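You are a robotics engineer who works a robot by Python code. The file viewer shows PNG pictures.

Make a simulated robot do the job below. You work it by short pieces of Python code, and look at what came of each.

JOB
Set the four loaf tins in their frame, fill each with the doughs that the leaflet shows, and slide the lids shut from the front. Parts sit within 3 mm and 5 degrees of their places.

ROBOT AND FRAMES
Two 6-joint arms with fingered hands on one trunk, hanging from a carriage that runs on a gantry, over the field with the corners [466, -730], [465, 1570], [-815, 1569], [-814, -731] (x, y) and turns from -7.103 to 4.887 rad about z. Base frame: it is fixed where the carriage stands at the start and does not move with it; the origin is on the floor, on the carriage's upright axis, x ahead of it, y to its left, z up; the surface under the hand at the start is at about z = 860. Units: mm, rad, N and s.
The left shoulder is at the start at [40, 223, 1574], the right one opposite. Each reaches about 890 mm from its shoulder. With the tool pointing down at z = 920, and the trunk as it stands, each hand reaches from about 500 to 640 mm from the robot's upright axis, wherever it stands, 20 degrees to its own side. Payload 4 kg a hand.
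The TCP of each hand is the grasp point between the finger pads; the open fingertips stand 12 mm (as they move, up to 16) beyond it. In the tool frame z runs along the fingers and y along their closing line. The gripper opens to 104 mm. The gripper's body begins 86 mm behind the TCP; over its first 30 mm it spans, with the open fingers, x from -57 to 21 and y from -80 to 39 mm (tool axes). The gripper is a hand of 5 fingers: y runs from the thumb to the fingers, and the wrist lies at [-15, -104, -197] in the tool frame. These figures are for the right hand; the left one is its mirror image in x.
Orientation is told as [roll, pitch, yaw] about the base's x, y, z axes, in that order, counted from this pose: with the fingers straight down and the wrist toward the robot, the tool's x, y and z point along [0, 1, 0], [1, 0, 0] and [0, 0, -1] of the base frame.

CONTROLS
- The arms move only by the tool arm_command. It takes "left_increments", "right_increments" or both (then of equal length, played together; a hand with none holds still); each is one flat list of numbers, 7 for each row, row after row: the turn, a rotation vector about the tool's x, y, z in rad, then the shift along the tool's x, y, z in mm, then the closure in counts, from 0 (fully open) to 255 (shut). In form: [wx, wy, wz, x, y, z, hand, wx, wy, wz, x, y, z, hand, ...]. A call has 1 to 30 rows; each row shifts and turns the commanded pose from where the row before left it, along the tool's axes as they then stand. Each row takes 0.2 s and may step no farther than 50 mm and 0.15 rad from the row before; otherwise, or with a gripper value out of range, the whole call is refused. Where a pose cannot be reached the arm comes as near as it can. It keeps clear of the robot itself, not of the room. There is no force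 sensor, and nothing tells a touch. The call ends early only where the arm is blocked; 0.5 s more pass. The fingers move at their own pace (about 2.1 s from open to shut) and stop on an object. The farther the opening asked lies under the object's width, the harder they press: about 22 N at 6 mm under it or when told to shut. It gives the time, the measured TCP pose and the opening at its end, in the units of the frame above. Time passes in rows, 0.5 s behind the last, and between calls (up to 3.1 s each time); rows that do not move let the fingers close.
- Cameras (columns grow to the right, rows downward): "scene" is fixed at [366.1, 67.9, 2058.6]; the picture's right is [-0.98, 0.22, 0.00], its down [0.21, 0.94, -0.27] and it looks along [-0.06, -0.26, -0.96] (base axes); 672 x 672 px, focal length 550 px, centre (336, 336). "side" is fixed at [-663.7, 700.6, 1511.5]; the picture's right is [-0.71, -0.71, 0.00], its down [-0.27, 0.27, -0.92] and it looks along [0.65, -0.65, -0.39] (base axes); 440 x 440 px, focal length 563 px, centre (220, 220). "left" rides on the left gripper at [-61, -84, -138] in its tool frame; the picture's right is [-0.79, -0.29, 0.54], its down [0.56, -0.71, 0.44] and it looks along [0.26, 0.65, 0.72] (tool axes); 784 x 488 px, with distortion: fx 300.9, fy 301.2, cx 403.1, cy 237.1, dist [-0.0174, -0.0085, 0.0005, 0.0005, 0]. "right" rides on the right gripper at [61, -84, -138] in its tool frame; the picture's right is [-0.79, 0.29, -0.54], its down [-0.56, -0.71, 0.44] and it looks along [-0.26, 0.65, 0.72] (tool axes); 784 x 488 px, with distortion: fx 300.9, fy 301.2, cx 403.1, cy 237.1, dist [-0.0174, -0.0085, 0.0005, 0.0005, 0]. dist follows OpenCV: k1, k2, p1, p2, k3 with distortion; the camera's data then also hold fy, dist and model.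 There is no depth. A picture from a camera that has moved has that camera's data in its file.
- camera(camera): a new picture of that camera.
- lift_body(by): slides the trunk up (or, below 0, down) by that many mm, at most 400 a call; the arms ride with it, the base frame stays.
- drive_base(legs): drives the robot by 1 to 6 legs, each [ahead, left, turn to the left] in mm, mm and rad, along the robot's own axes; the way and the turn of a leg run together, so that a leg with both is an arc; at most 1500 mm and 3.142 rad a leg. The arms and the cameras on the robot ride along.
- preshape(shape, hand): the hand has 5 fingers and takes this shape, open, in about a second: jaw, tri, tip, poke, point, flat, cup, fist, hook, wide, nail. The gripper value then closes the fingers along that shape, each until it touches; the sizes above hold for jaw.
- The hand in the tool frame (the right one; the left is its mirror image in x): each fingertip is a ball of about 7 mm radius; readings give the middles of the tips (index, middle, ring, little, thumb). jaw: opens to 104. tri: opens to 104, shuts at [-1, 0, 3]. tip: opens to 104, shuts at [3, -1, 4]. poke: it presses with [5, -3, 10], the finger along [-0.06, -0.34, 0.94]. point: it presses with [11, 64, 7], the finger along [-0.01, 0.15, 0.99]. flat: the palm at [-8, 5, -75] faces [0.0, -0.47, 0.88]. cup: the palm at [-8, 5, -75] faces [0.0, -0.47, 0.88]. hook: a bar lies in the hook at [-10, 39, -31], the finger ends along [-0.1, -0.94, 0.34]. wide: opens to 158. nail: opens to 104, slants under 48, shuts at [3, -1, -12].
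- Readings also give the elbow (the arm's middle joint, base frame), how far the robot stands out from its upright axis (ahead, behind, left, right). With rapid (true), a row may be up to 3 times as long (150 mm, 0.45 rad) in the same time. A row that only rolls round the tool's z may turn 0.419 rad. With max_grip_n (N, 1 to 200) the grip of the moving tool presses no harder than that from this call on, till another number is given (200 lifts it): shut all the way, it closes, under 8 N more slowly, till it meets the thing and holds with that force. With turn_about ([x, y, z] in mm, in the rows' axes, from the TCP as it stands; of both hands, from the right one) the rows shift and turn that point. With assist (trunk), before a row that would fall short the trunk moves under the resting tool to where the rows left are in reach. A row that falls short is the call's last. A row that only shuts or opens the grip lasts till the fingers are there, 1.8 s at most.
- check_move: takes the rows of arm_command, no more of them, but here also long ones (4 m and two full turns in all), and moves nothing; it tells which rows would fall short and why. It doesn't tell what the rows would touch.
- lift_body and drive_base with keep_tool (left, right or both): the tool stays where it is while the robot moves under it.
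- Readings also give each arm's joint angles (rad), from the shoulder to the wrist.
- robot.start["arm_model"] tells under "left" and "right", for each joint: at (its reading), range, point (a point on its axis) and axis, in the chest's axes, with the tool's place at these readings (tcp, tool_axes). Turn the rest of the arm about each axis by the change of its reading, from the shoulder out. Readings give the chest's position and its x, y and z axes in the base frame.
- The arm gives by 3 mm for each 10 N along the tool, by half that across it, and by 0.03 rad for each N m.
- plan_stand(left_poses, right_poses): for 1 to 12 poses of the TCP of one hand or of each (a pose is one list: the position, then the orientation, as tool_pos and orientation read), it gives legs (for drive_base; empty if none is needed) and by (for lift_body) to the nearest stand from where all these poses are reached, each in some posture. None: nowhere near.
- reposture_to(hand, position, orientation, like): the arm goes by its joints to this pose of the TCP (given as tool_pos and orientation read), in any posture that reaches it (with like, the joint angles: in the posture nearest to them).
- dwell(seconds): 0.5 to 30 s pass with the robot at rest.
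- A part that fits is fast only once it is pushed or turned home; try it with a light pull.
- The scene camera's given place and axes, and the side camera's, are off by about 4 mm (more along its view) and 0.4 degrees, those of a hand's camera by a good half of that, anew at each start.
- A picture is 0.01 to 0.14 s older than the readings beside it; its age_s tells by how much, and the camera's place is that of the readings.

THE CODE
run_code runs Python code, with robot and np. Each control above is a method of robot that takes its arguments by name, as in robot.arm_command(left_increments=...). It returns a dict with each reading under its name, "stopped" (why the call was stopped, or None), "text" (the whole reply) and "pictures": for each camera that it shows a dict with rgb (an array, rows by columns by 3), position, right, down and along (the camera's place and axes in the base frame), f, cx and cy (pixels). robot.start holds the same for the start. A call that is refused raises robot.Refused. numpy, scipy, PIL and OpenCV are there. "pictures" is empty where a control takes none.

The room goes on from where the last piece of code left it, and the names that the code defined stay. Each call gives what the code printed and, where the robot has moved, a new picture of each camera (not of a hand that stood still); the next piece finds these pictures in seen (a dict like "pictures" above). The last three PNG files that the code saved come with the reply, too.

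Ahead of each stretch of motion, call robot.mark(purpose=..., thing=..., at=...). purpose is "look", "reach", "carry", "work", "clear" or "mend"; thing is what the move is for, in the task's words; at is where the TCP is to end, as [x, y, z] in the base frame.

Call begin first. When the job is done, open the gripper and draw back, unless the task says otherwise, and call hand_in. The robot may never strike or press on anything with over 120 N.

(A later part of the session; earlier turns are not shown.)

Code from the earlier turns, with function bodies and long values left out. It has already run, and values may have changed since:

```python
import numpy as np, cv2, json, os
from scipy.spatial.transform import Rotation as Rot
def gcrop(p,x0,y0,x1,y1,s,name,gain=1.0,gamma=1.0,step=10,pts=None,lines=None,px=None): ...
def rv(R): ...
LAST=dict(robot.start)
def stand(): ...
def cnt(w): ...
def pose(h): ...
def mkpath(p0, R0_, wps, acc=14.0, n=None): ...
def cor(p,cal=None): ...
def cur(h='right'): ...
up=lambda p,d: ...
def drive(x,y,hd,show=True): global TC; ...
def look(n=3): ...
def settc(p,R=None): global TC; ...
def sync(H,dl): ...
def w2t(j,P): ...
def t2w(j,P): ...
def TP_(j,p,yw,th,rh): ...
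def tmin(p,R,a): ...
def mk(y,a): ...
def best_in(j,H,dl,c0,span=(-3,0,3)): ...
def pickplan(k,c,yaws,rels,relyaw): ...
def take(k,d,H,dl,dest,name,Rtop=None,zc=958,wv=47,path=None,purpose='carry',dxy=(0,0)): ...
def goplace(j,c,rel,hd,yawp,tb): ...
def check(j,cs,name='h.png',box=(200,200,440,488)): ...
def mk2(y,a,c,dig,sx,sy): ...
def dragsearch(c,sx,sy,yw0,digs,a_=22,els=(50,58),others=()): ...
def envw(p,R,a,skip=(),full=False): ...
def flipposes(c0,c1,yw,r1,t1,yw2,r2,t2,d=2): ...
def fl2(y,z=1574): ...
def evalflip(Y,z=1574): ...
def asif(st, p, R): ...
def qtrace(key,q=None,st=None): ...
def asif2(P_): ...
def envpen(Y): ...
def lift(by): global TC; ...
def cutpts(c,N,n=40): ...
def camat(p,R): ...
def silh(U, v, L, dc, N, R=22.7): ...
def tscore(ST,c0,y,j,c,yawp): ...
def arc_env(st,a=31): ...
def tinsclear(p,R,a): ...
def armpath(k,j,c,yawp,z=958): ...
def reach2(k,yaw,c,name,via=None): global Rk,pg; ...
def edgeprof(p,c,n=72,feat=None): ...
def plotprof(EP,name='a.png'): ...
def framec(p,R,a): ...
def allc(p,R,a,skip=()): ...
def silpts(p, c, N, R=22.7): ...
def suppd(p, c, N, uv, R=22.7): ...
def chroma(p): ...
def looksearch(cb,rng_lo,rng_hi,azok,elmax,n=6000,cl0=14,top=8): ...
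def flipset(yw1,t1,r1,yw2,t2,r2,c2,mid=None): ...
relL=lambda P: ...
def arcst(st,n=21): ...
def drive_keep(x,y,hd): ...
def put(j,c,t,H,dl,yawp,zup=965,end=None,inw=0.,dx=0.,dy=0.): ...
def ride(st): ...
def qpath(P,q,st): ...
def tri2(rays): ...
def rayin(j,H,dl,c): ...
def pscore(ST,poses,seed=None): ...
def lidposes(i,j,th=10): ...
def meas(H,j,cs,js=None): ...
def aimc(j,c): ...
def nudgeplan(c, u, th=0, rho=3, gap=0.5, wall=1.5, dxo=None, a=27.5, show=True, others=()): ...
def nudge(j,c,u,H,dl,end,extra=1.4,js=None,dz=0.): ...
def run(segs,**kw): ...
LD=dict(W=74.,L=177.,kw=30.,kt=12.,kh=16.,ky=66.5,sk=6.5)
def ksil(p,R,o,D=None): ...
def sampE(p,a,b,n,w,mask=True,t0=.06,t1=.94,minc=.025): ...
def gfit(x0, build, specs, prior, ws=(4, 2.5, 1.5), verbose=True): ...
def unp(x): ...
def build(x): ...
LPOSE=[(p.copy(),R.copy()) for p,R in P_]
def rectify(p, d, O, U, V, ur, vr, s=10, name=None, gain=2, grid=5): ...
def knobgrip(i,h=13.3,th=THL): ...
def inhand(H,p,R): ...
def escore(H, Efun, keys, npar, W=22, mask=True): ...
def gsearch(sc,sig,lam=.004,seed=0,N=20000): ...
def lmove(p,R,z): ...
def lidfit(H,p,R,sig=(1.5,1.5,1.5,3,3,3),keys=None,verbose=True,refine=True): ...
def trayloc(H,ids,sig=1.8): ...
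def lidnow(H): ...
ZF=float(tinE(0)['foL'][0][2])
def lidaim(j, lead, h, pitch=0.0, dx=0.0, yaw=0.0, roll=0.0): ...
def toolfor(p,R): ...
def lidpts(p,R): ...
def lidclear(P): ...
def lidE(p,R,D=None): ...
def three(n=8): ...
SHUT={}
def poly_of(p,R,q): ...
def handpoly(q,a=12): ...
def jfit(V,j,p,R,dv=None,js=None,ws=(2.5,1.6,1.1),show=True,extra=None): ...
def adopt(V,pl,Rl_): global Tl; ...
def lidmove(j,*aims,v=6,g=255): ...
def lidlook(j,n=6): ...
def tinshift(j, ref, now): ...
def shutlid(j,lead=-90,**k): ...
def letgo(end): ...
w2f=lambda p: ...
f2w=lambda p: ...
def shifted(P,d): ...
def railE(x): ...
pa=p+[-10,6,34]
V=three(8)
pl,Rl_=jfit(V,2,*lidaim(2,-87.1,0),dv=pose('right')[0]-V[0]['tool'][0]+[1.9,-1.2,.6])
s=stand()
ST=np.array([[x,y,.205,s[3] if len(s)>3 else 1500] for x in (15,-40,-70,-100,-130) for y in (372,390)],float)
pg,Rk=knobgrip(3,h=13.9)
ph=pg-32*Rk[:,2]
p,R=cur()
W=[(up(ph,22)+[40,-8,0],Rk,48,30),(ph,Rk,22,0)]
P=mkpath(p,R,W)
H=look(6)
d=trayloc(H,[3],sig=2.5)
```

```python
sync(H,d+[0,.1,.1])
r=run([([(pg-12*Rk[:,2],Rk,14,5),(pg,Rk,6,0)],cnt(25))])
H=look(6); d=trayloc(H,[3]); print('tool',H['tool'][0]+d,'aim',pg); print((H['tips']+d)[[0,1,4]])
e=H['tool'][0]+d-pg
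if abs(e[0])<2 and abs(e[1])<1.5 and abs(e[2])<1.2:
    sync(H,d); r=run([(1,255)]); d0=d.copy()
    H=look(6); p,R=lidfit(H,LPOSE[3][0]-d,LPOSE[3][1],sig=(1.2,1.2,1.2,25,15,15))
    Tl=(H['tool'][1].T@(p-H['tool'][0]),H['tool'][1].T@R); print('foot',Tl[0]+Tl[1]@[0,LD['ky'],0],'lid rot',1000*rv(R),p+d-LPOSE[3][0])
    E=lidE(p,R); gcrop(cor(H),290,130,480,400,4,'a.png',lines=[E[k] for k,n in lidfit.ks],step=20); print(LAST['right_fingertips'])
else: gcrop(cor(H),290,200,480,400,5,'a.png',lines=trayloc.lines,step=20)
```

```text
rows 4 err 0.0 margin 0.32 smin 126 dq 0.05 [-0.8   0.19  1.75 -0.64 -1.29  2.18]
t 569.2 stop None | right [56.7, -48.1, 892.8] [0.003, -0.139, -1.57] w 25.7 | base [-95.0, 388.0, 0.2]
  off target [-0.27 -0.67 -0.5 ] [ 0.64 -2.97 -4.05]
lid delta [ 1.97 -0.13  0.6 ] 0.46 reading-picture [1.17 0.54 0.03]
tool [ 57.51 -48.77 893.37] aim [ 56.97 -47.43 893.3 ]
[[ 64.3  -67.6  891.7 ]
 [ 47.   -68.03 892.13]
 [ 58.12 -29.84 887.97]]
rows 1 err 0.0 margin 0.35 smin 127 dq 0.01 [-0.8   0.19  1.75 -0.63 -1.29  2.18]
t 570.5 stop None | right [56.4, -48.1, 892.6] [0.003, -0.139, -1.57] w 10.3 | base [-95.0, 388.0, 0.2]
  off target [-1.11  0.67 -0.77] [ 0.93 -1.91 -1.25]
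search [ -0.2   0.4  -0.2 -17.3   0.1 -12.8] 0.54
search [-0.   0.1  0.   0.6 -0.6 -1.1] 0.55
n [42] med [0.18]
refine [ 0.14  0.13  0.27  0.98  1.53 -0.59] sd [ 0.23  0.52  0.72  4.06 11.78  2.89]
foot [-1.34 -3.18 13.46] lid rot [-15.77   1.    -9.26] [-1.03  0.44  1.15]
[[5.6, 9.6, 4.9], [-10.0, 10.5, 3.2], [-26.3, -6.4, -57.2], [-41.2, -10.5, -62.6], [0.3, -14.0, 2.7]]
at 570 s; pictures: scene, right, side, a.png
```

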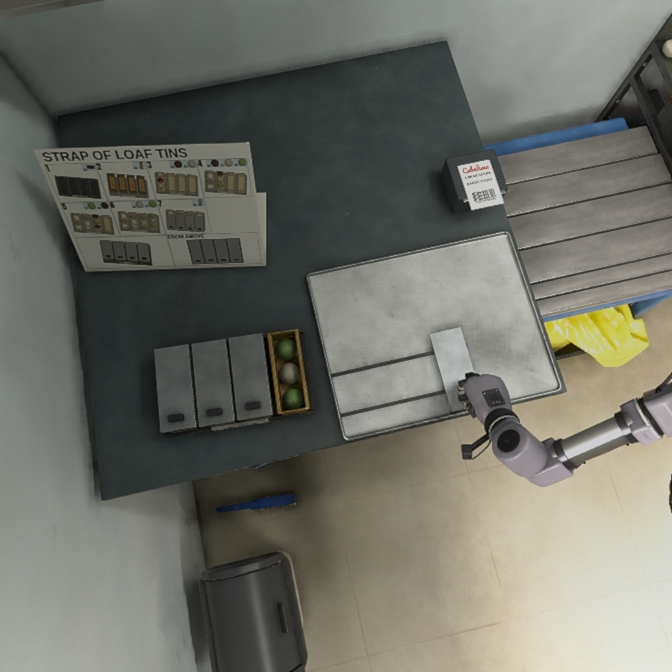

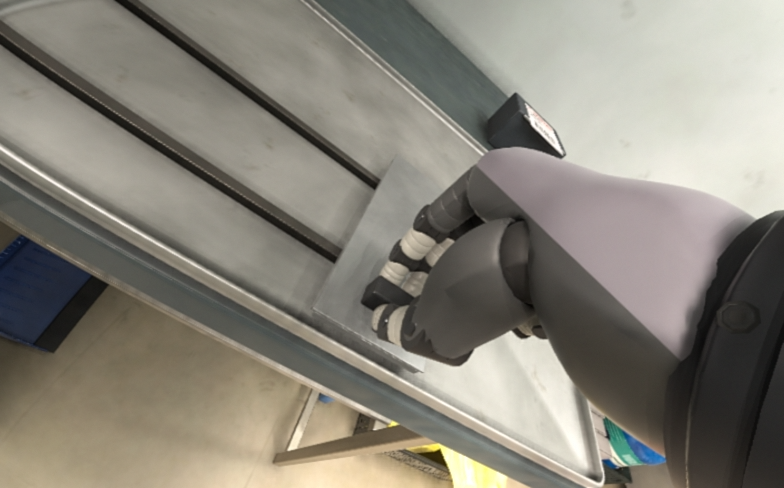

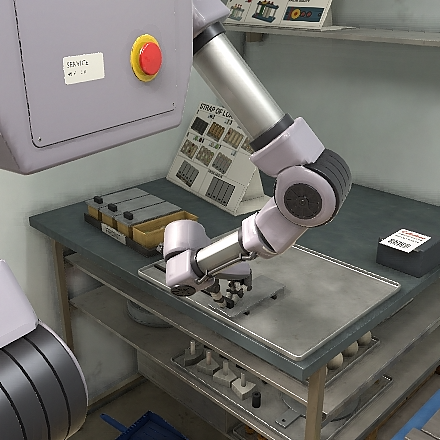

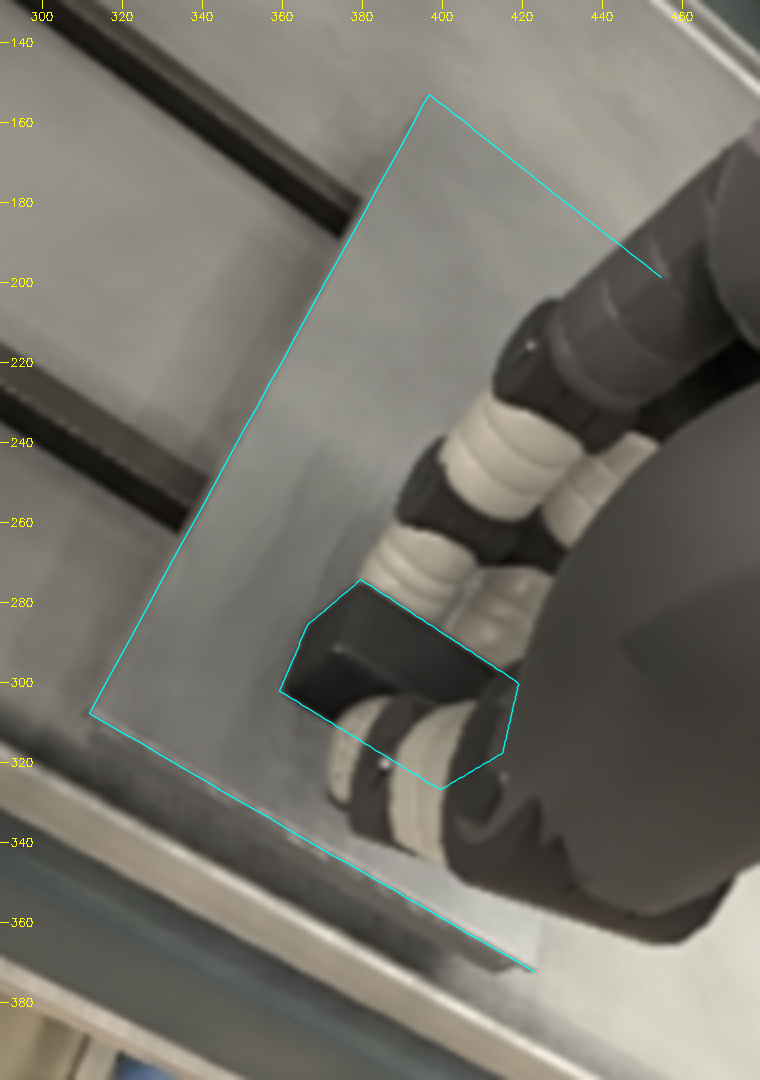

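```python
p,R=cur(); pe,Re=toolfor(*lidaim(3,96.5,7,-2)); print(pe)
robot.mark(purpose='carry',thing='lid',at=pe.tolist())
r=run([([(p+[2,2,18],R,10,0)],255)])
H=look(6); p_,R_=lidfit(H,*lidnow(H),sig=(1.5,1.5,1.5,25,15,25))
Tl=(H['tool'][1].T@(p_-H['tool'][0]),H['tool'][1].T@R_); print('foot',Tl[0]+Tl[1]@[0,LD['ky'],0],'lid rot',1000*rv(R_))
E=lidE(p_,R_); gcrop(cor(H),290,130,480,400,4,'a.png',lines=[E[k] for k,n in lidfit.ks],step=20); print(LAST['right_fingertips'])
```

```text
[433.29  66.24 947.94]
rows 3 err 0.0 margin 0.33 smin 127 dq 0.03 [-0.83  0.2   1.82 -0.62 -1.33  2.16]
t 571.5 stop None | right [58.1, -45.9, 910.9] [0.001, -0.137, -1.57] w 7.8 | base [-95.0, 388.0, 0.2]
  off target [-1.41  0.87 -0.47] [ 2.92  0.07 -1.53]
search [ -0.1  -1.4  -0.   25.5  -6.  -12.8] 0.51
search [-0.3 -0.3 -0.5 -1.8 -2.5 -8.7] 0.51
n [43] med [0.16]
refine [-0.22 -0.53 -0.81 -3.62 -0.33  0.63] sd [ 0.25  0.65  0.84  4.   10.82  2.93]
foot [-1.91 -1.4  15.09] lid rot [  7.65  -6.5  -29.36]
[[6.2, 10.6, 3.8], [-10.0, 10.5, 3.2], [-26.8, -6.0, -64.2], [-42.4, -9.1, -69.2], [-0.1, -13.3, 2.5]]
at 572 s; pictures: scene, right, side, a.png
```

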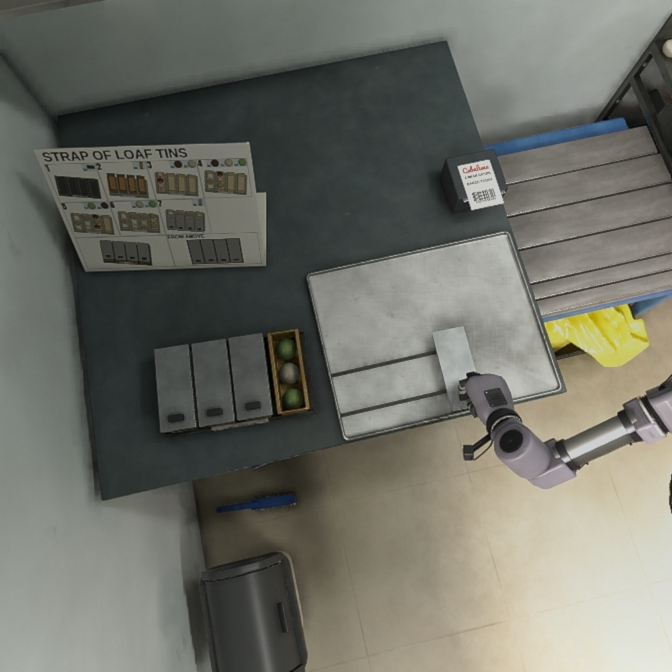

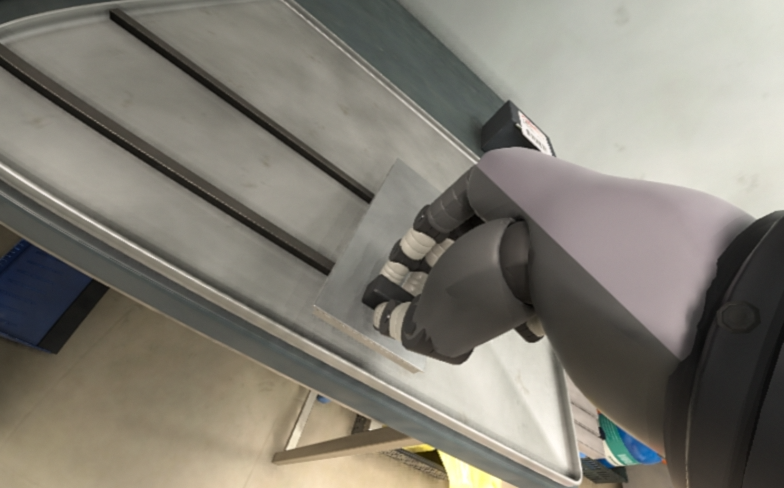

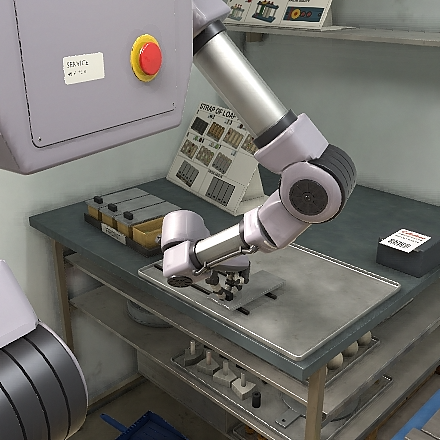

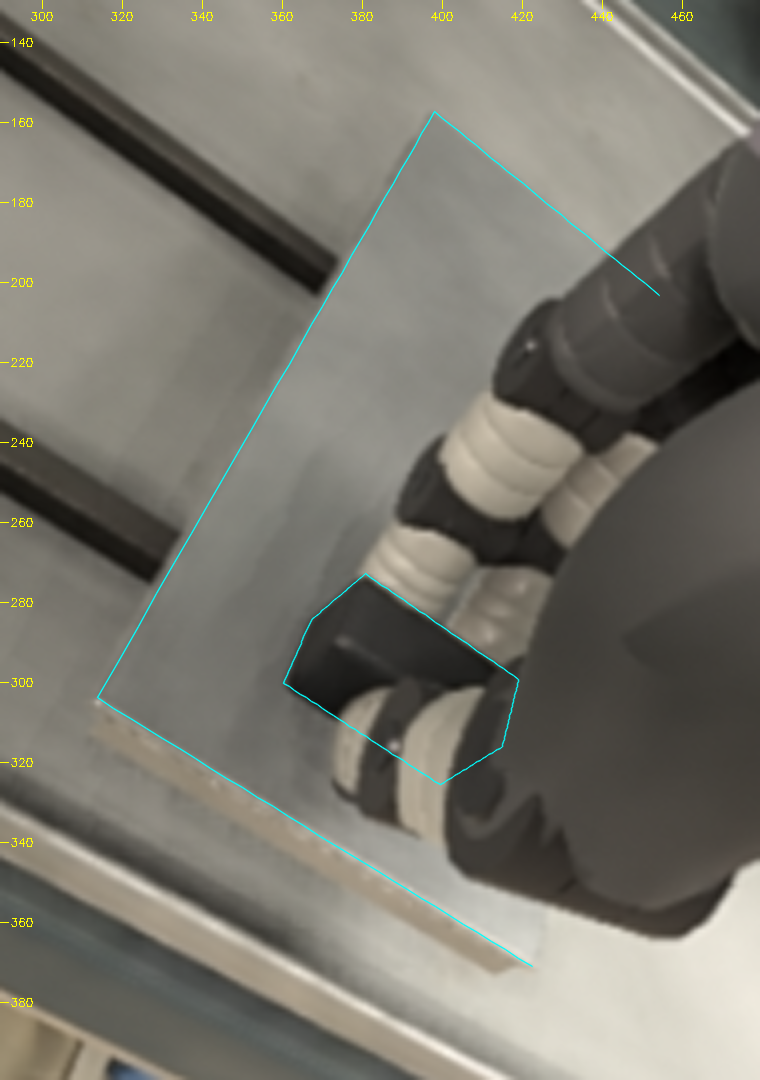

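```python
p,R=cur(); pe,Re=toolfor(*lidaim(3,96.5,7,2)); print(pe)
W=[(np.array([p[0]+55,p[1]+50,955]),R,30,30),(np.array([300,70,963.]),R@Rot.from_rotvec(.8*rv(R.T@Re)).as_matrix(),42,50),(up(pe,8)+[-35,4,0],Re,40,20),(pe,Re,18,0)]
P=mkpath(p,R,W); print([float(lidclear([q])) for q in P])
r=run([(W,255)])
V,pl,Rl_=lidlook(3)
```

```text
[434.11  68.44 949.92]
[278.7, 265.2, 248.4, 225.2, 192.4, 157.8, 123.3, 88.9, 53.5, 18.8, 9.9, 8.9, 7.6, 7.2]
rows 14 err 0.0 margin 0.33 smin 109 dq 0.14 [ 0.31  0.04  1.05 -0.73 -1.58  1.87]
t 574.7 stop None | right [432.3, 70.1, 950.2] [-0.01, -0.141, -1.611] w 7.2 | base [-95.0, 388.0, 0.2]
  off target [-1.81  1.66  0.28] [ 1.43  3.38 -1.37]
lead [-2.42 98.34  7.33] knob [  0.63 252.53   8.29] pitch roll yaw [  6.3   3.4 -19.8] | views [ 2.  -0.9  1.4 -0.2 -0.1  0.7 -0.1 -0.3  0.6 -0.2  1.   2.3] n [158, 229, 151] med [0.22, 0.16, 0.13]
at 575 s; pictures: scene, right, side, j.png
```

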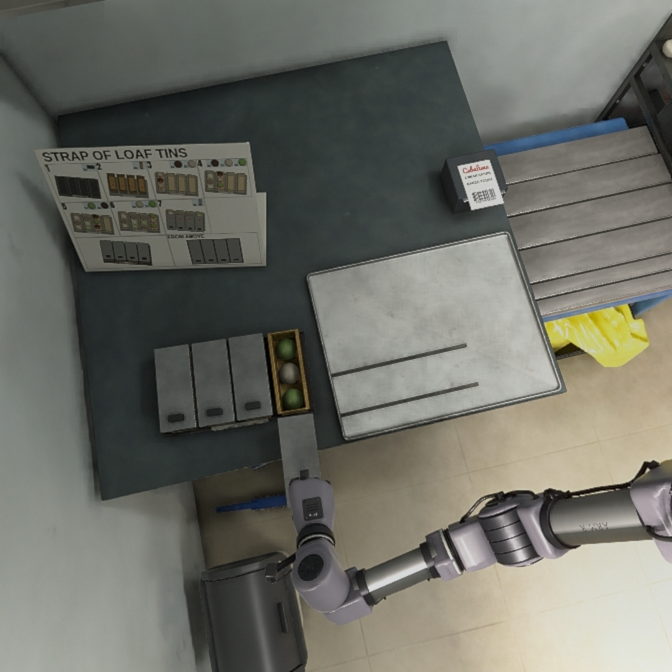

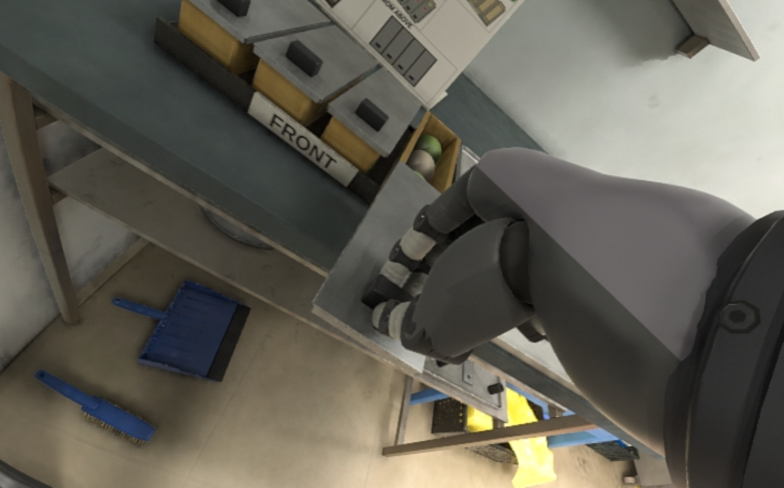

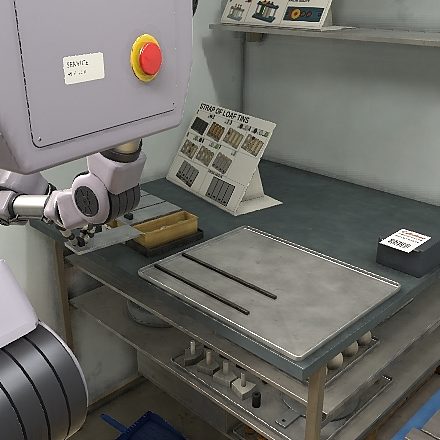

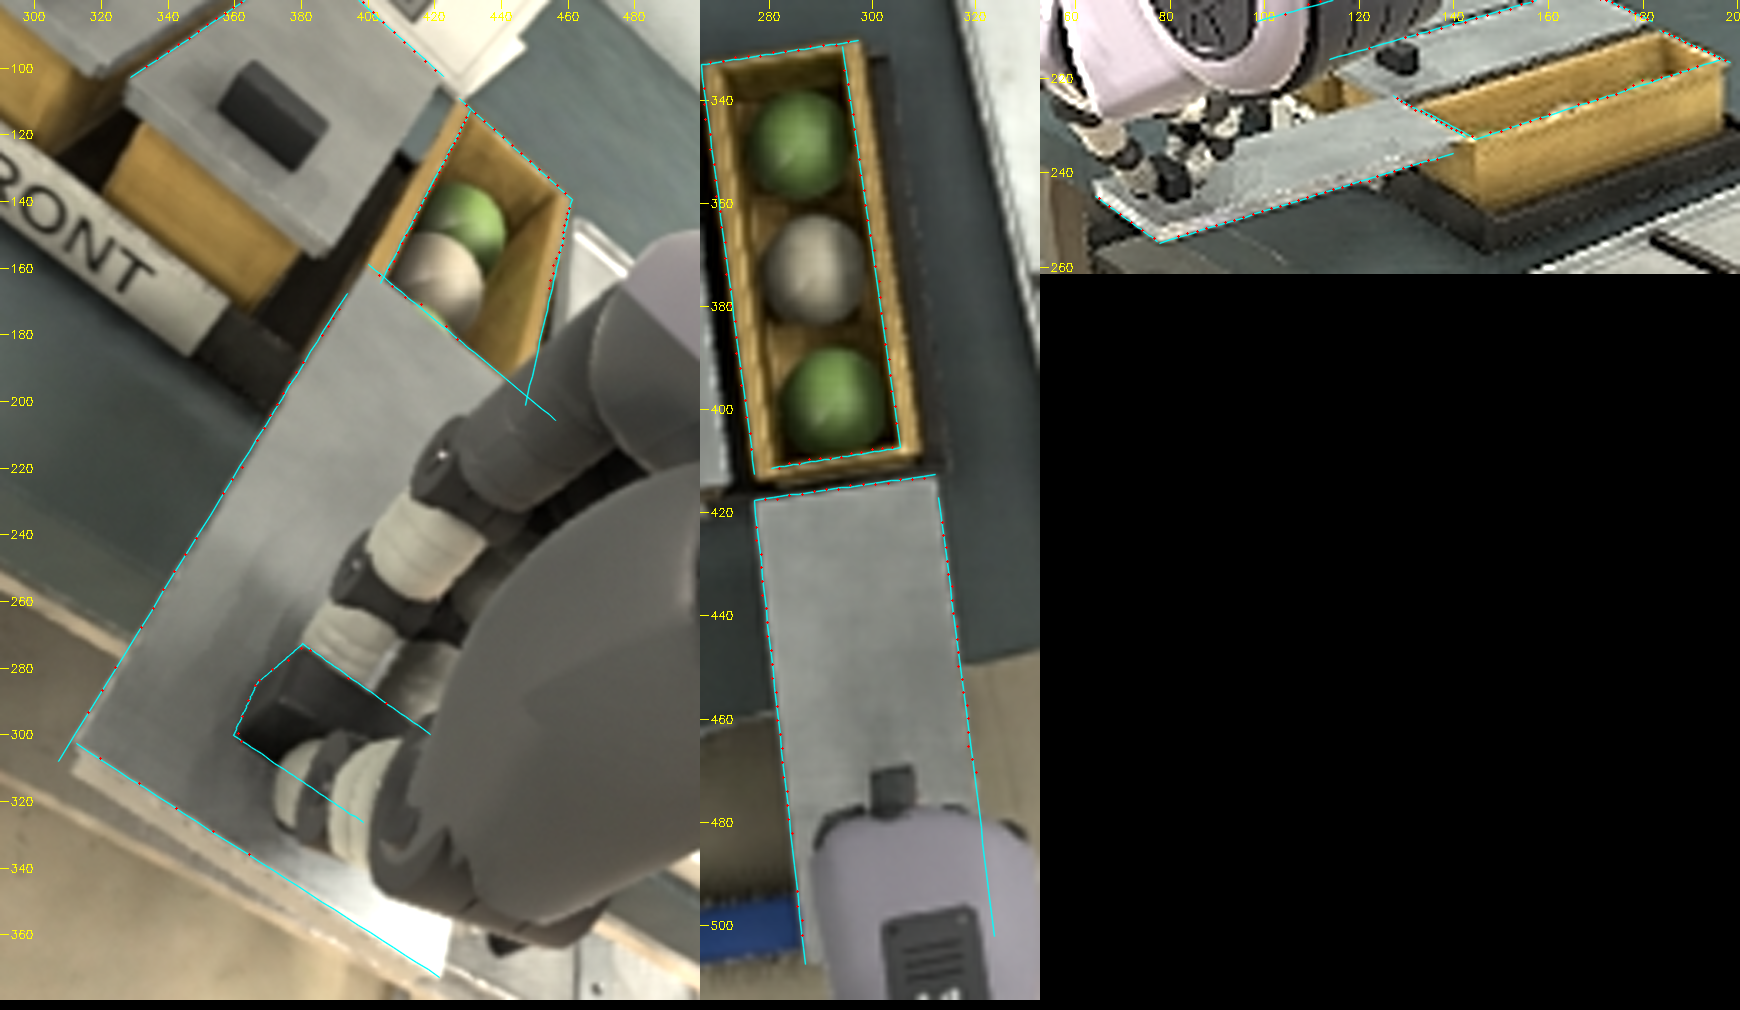

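```python
adopt(V,pl,Rl_); Sc5=V[1]; robot.mark(purpose='work',thing='lid',at=toolfor(*lidaim(3,-86.7,0))[0].tolist())
r=lidmove(3,(91,4.5,5,0),(81.5,2.0,5,0),v=7)
V,pl,Rl_=lidlook(3)
```

```text
foot in tool [-1.31 -2.44 14.31]
rows 3 err 0.0 margin 0.44 smin 109 dq 0.02 [ 0.29  0.06  1.05 -0.71 -1.55  1.85]
t 575.7 stop None | right [429.7, 51.9, 945.5] [0.0, -0.14, -1.588] w 7.2 | base [-95.0, 388.0, 0.2]
  off target [-2.73 -0.49  0.74] [ 2.38 -6.92  3.42]
lead [ 0.59 81.45  1.31] knob [ -0.09 235.66   2.97] pitch roll yaw [10.8 -6.8  4.4] | views [ 1.3 -0.5  1.  -0.1 -0.3  0.4 -0.2 -0.5  0.4 -1.9  0.6  1. ] n [159, 216, 130] med [0.18, 0.17, 0.12]
at 576 s; pictures: scene, right, side, j.png
```

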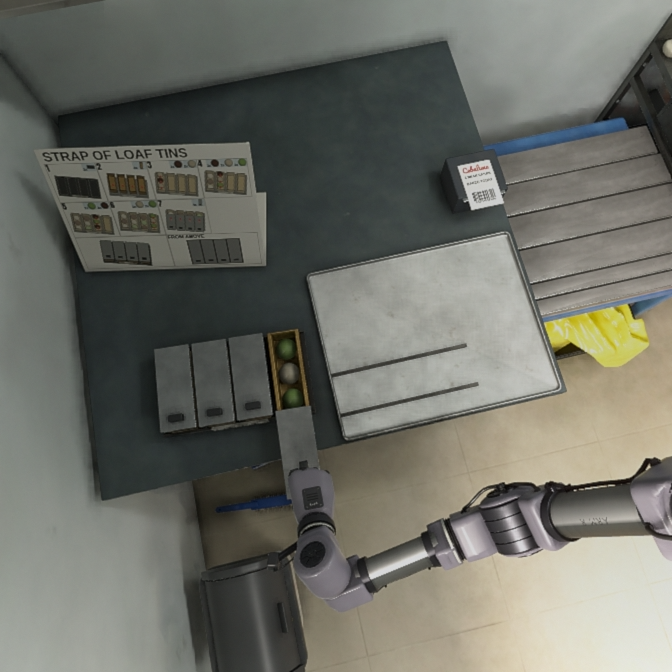

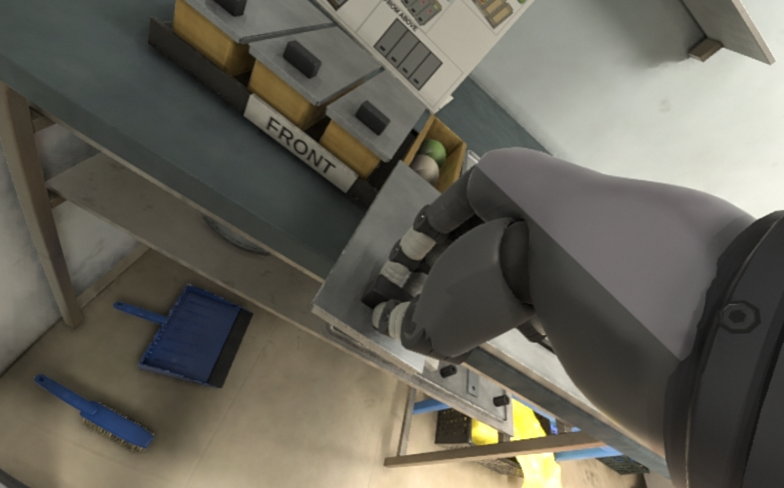

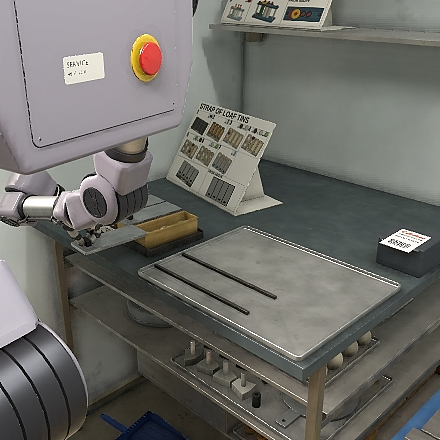

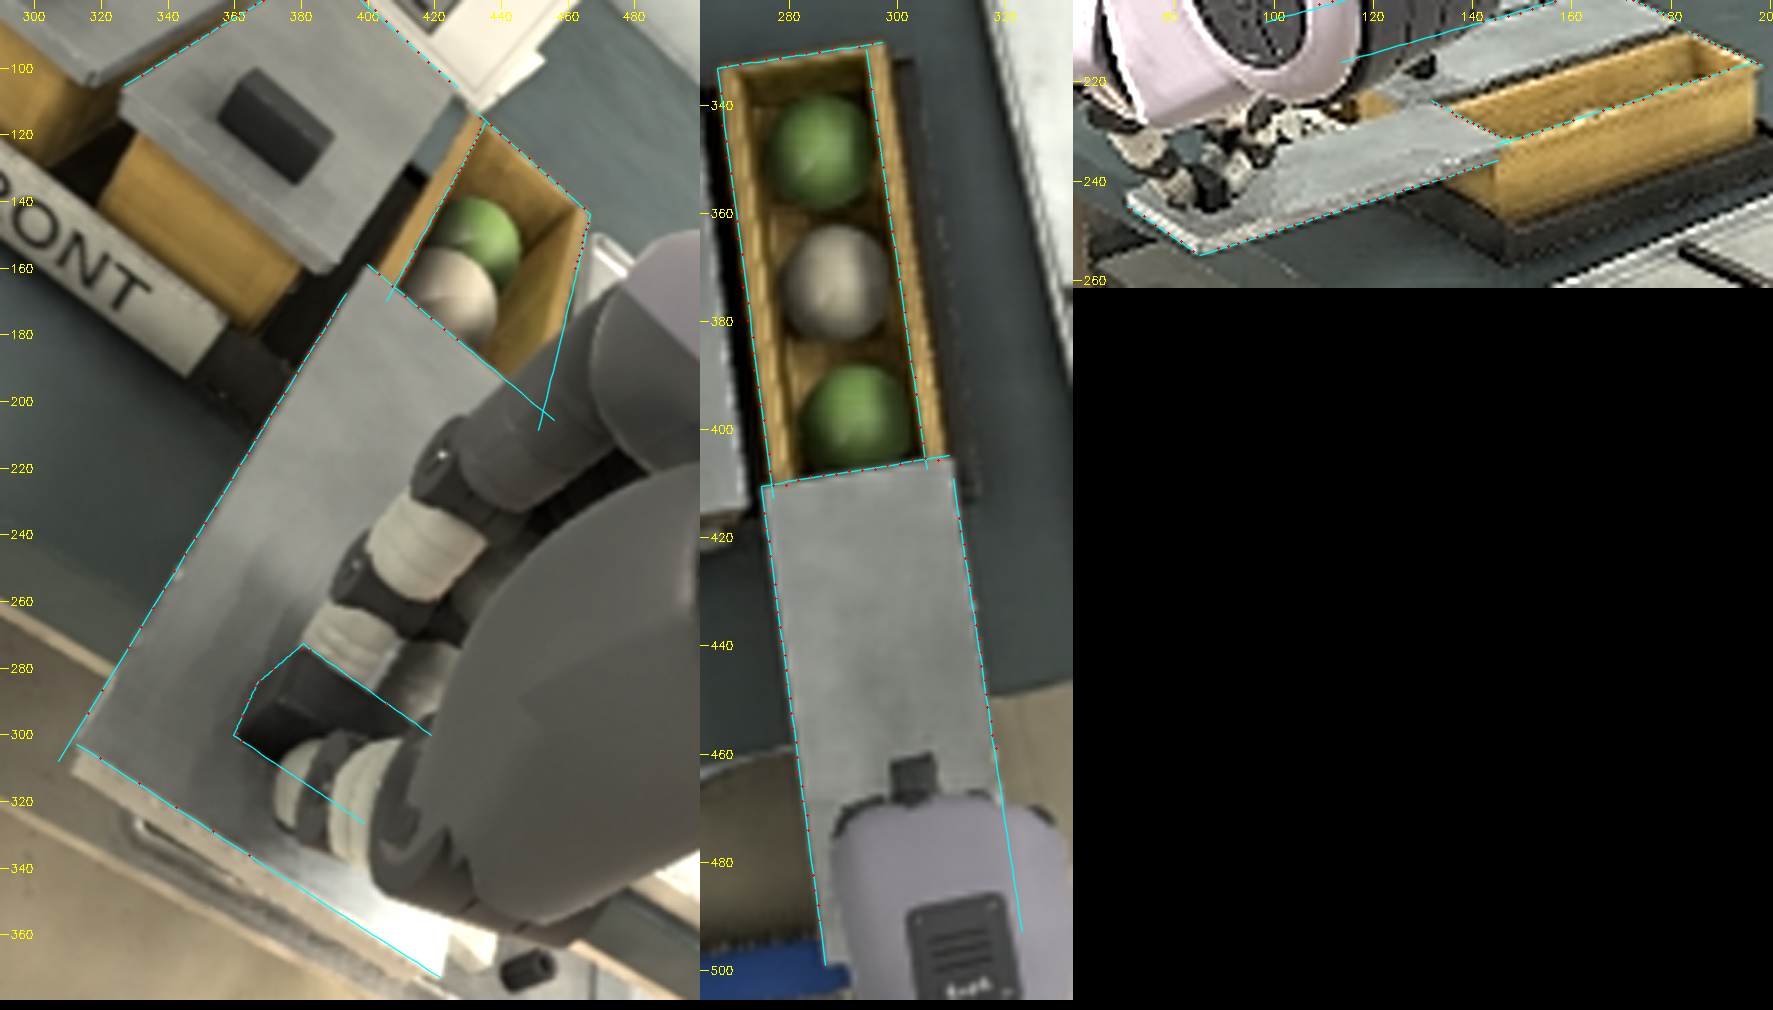

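```python
adopt(V,pl,Rl_)
r=lidmove(3,(81.3,-.6,6,.4,3,-3),v=3)
V,pl,Rl_=lidlook(3)
ld=w2t(3,pl-Rl_@[0,LD['L']/2,0])[0]-[0,0,ZF+2]; print(ld)
if abs(ld[0])<1.0 and ld[2]<.7:
    adopt(V,pl,Rl_); r=lidmove(3,(66,-.3,4,.4,3,-1),v=4)
    V,pl,Rl_=lidlook(3); print(tinshift(3,Sc5,V[1]))
```

```text
foot in tool [-1.22 -2.72 14.27]
rows 1 err 0.0 margin 0.47 smin 108 dq 0.03 [ 0.29  0.06  1.05 -0.71 -1.54  1.86]
t 576.4 stop None | right [428.3, 52.6, 941.6] [-0.01, -0.147, -1.589] w 7.3 | base [-95.0, 388.0, 0.2]
  off target [-3.92  0.63 -0.72] [-1.79  5.12 -1.19]
lead [-0.9  81.24  0.16] knob [ -0.95 235.46   0.38] pitch roll yaw [1.4 3.1 0.3] | views [ 2.3 -2.   0.4 -0.1 -0.3  0.5 -0.3 -0.6  0.5 -0.8 -0.  -0.2] n [158, 216, 139] med [0.2, 0.17, 0.13]
[-0.9  81.24  0.16]
foot in tool [-1.32 -2.94 13.56]
rows 4 err 0.0 margin 0.47 smin 108 dq 0.01 [ 0.28  0.09  1.05 -0.68 -1.53  1.85]
t 577.6 stop None | right [429.9, 35.4, 941.6] [-0.001, -0.146, -1.588] w 7.3 | base [-95.0, 388.0, 0.2]
  off target [-1.36 -0.96 -0.04] [-2.41 -4.74 -0.68]
lead [ 0.87 65.47 -0.19] knob [  0.87 219.69   0.19] pitch roll yaw [ 2.5 -4.4  0. ] | views [ 1.2 -1.   1.5 -0.1 -0.3  0.4 -0.2 -0.5  0.4 -0.9  0.9  0.4] n [146, 211, 130] med [0.2, 0.17, 0.12]
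[0. 0.]
at 578 s; pictures: scene, right, side, j.png
```

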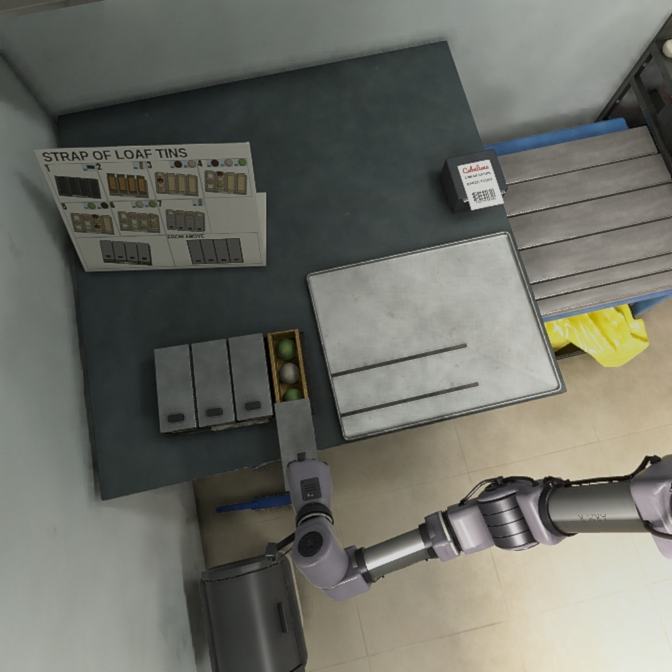

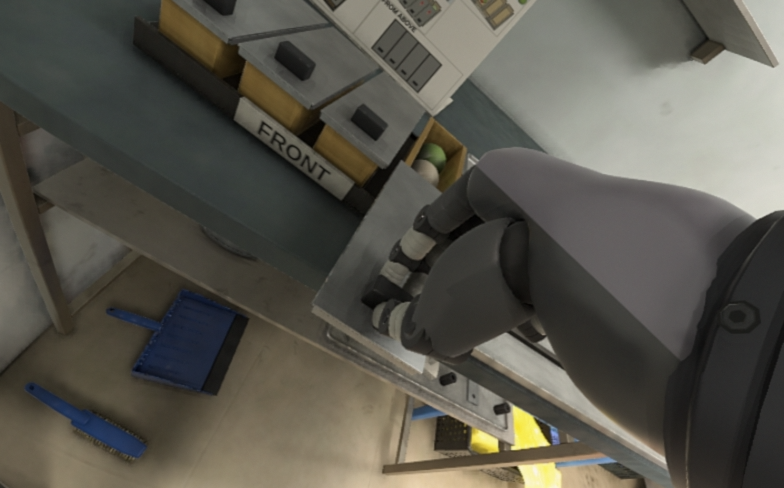

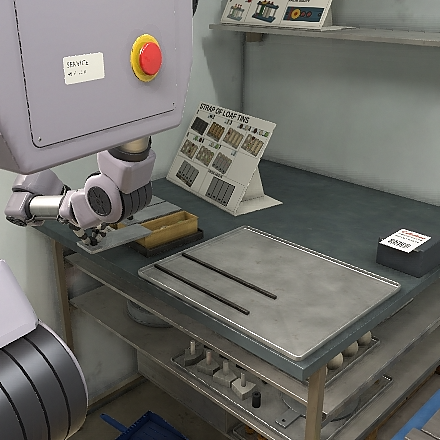

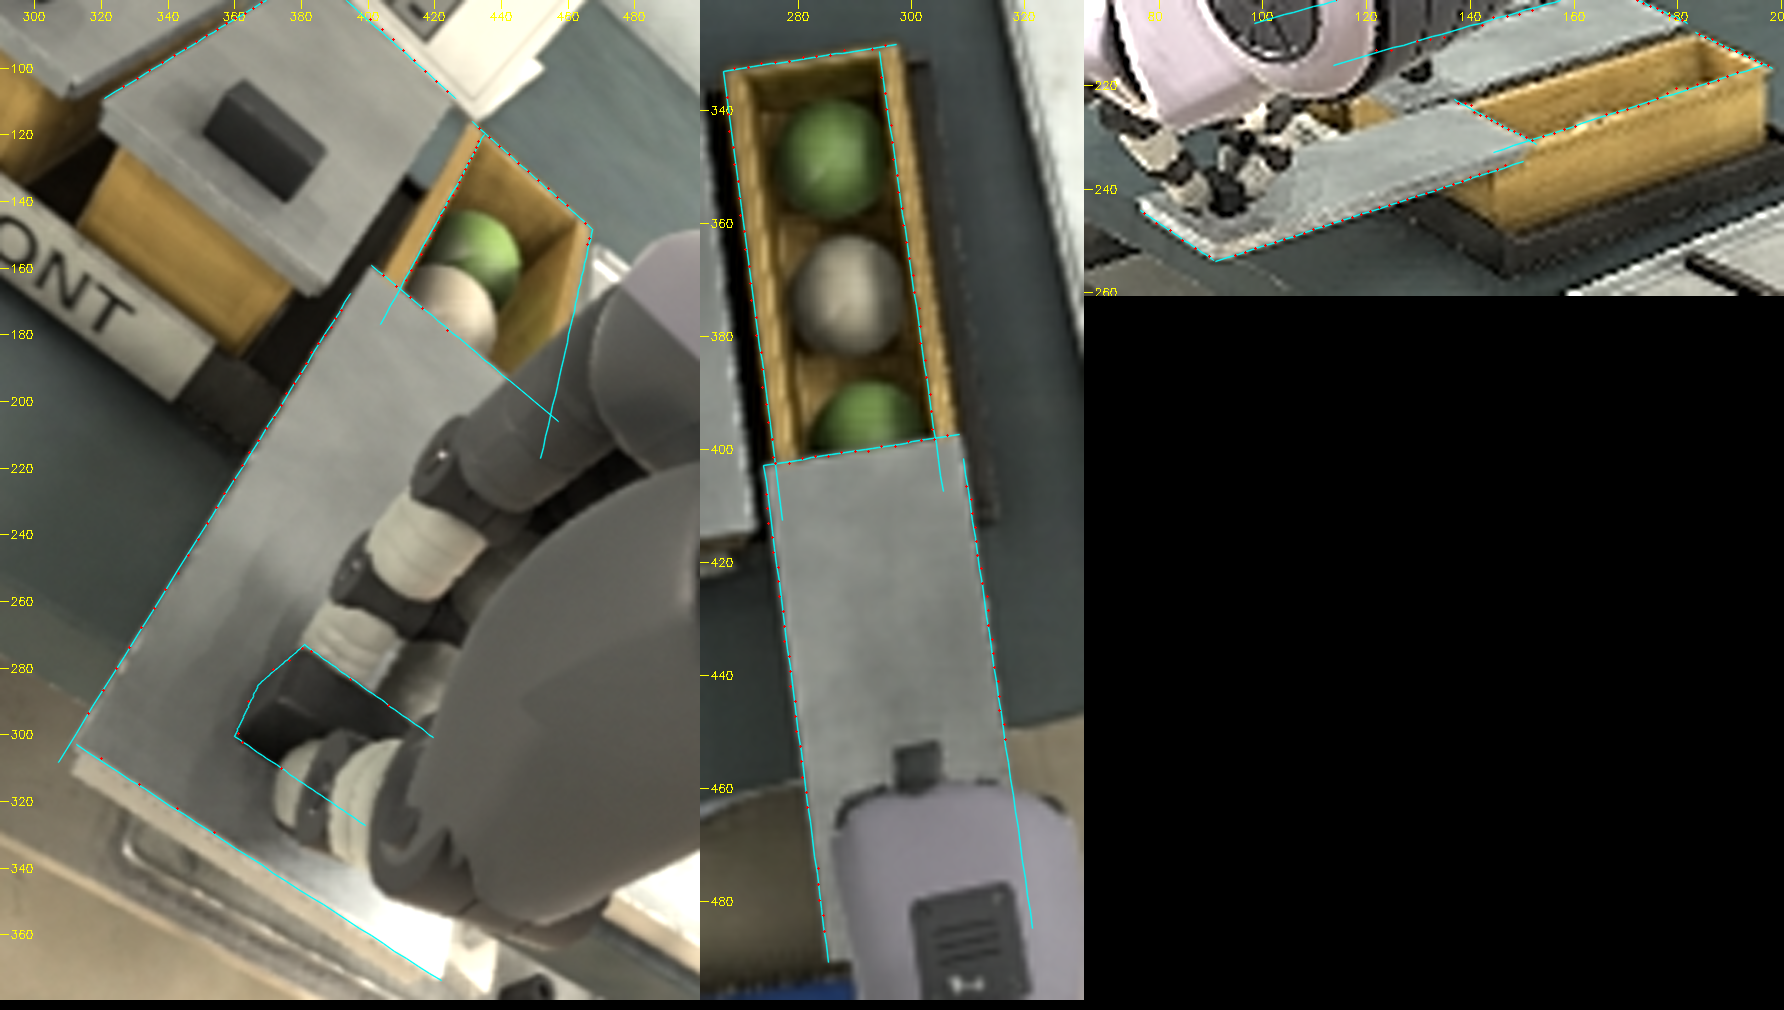

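```python
adopt(V,pl,Rl_)
W=[(*toolfor(*lidaim(3,40,.4,0,.1)),10,3),(*toolfor(*lidaim(3,-78,.5,0,0)),18,3),(*toolfor(*lidaim(3,-88.2,.5,0,0)),3,0)]
r=run([(W,255)])
V,pl,Rl_=lidlook(3)
H=V[0]; dv=jfit.x[6:9]; q=cor(H); L=[]
for j in range(4):
    for sx in (-28,28): L.append((t2w(j,[sx,86.5,880])-dv,t2w(j,[sx,86.5,917])-dv))
gcrop(q,20,100,520,460,3,'a.png',lines=L,step=20,gain=1.6);
```

```text
foot in tool [-1.2  -3.01 13.58]
rows 13 err 0.0 margin 0.49 smin 96 dq 0.03 [ 0.23  0.38  1.01 -0.43 -1.37  1.79]
t 580.4 stop None | right [419.7, -115.8, 941.6] [-0.01, -0.15, -1.588] w 7.1 | base [-95.0, 388.0, 0.2]
  off target [-0.73  1.67 -0.26] [-1.94  3.42 -1.85]
lead [ -0.23 -87.12   0.37] knob [-0.19 67.1   0.17] pitch roll yaw [-1.3  5.4 -0.3] | views [ 1.9 -1.1  1.2 -0.2 -0.3  0.5 -0.2 -0.4  0.4 -2.1  0.5  0.7] n [119, 151, 71] med [0.12, 0.18, 0.12]
at 580 s; pictures: scene, right, side, j.png, a.png
```

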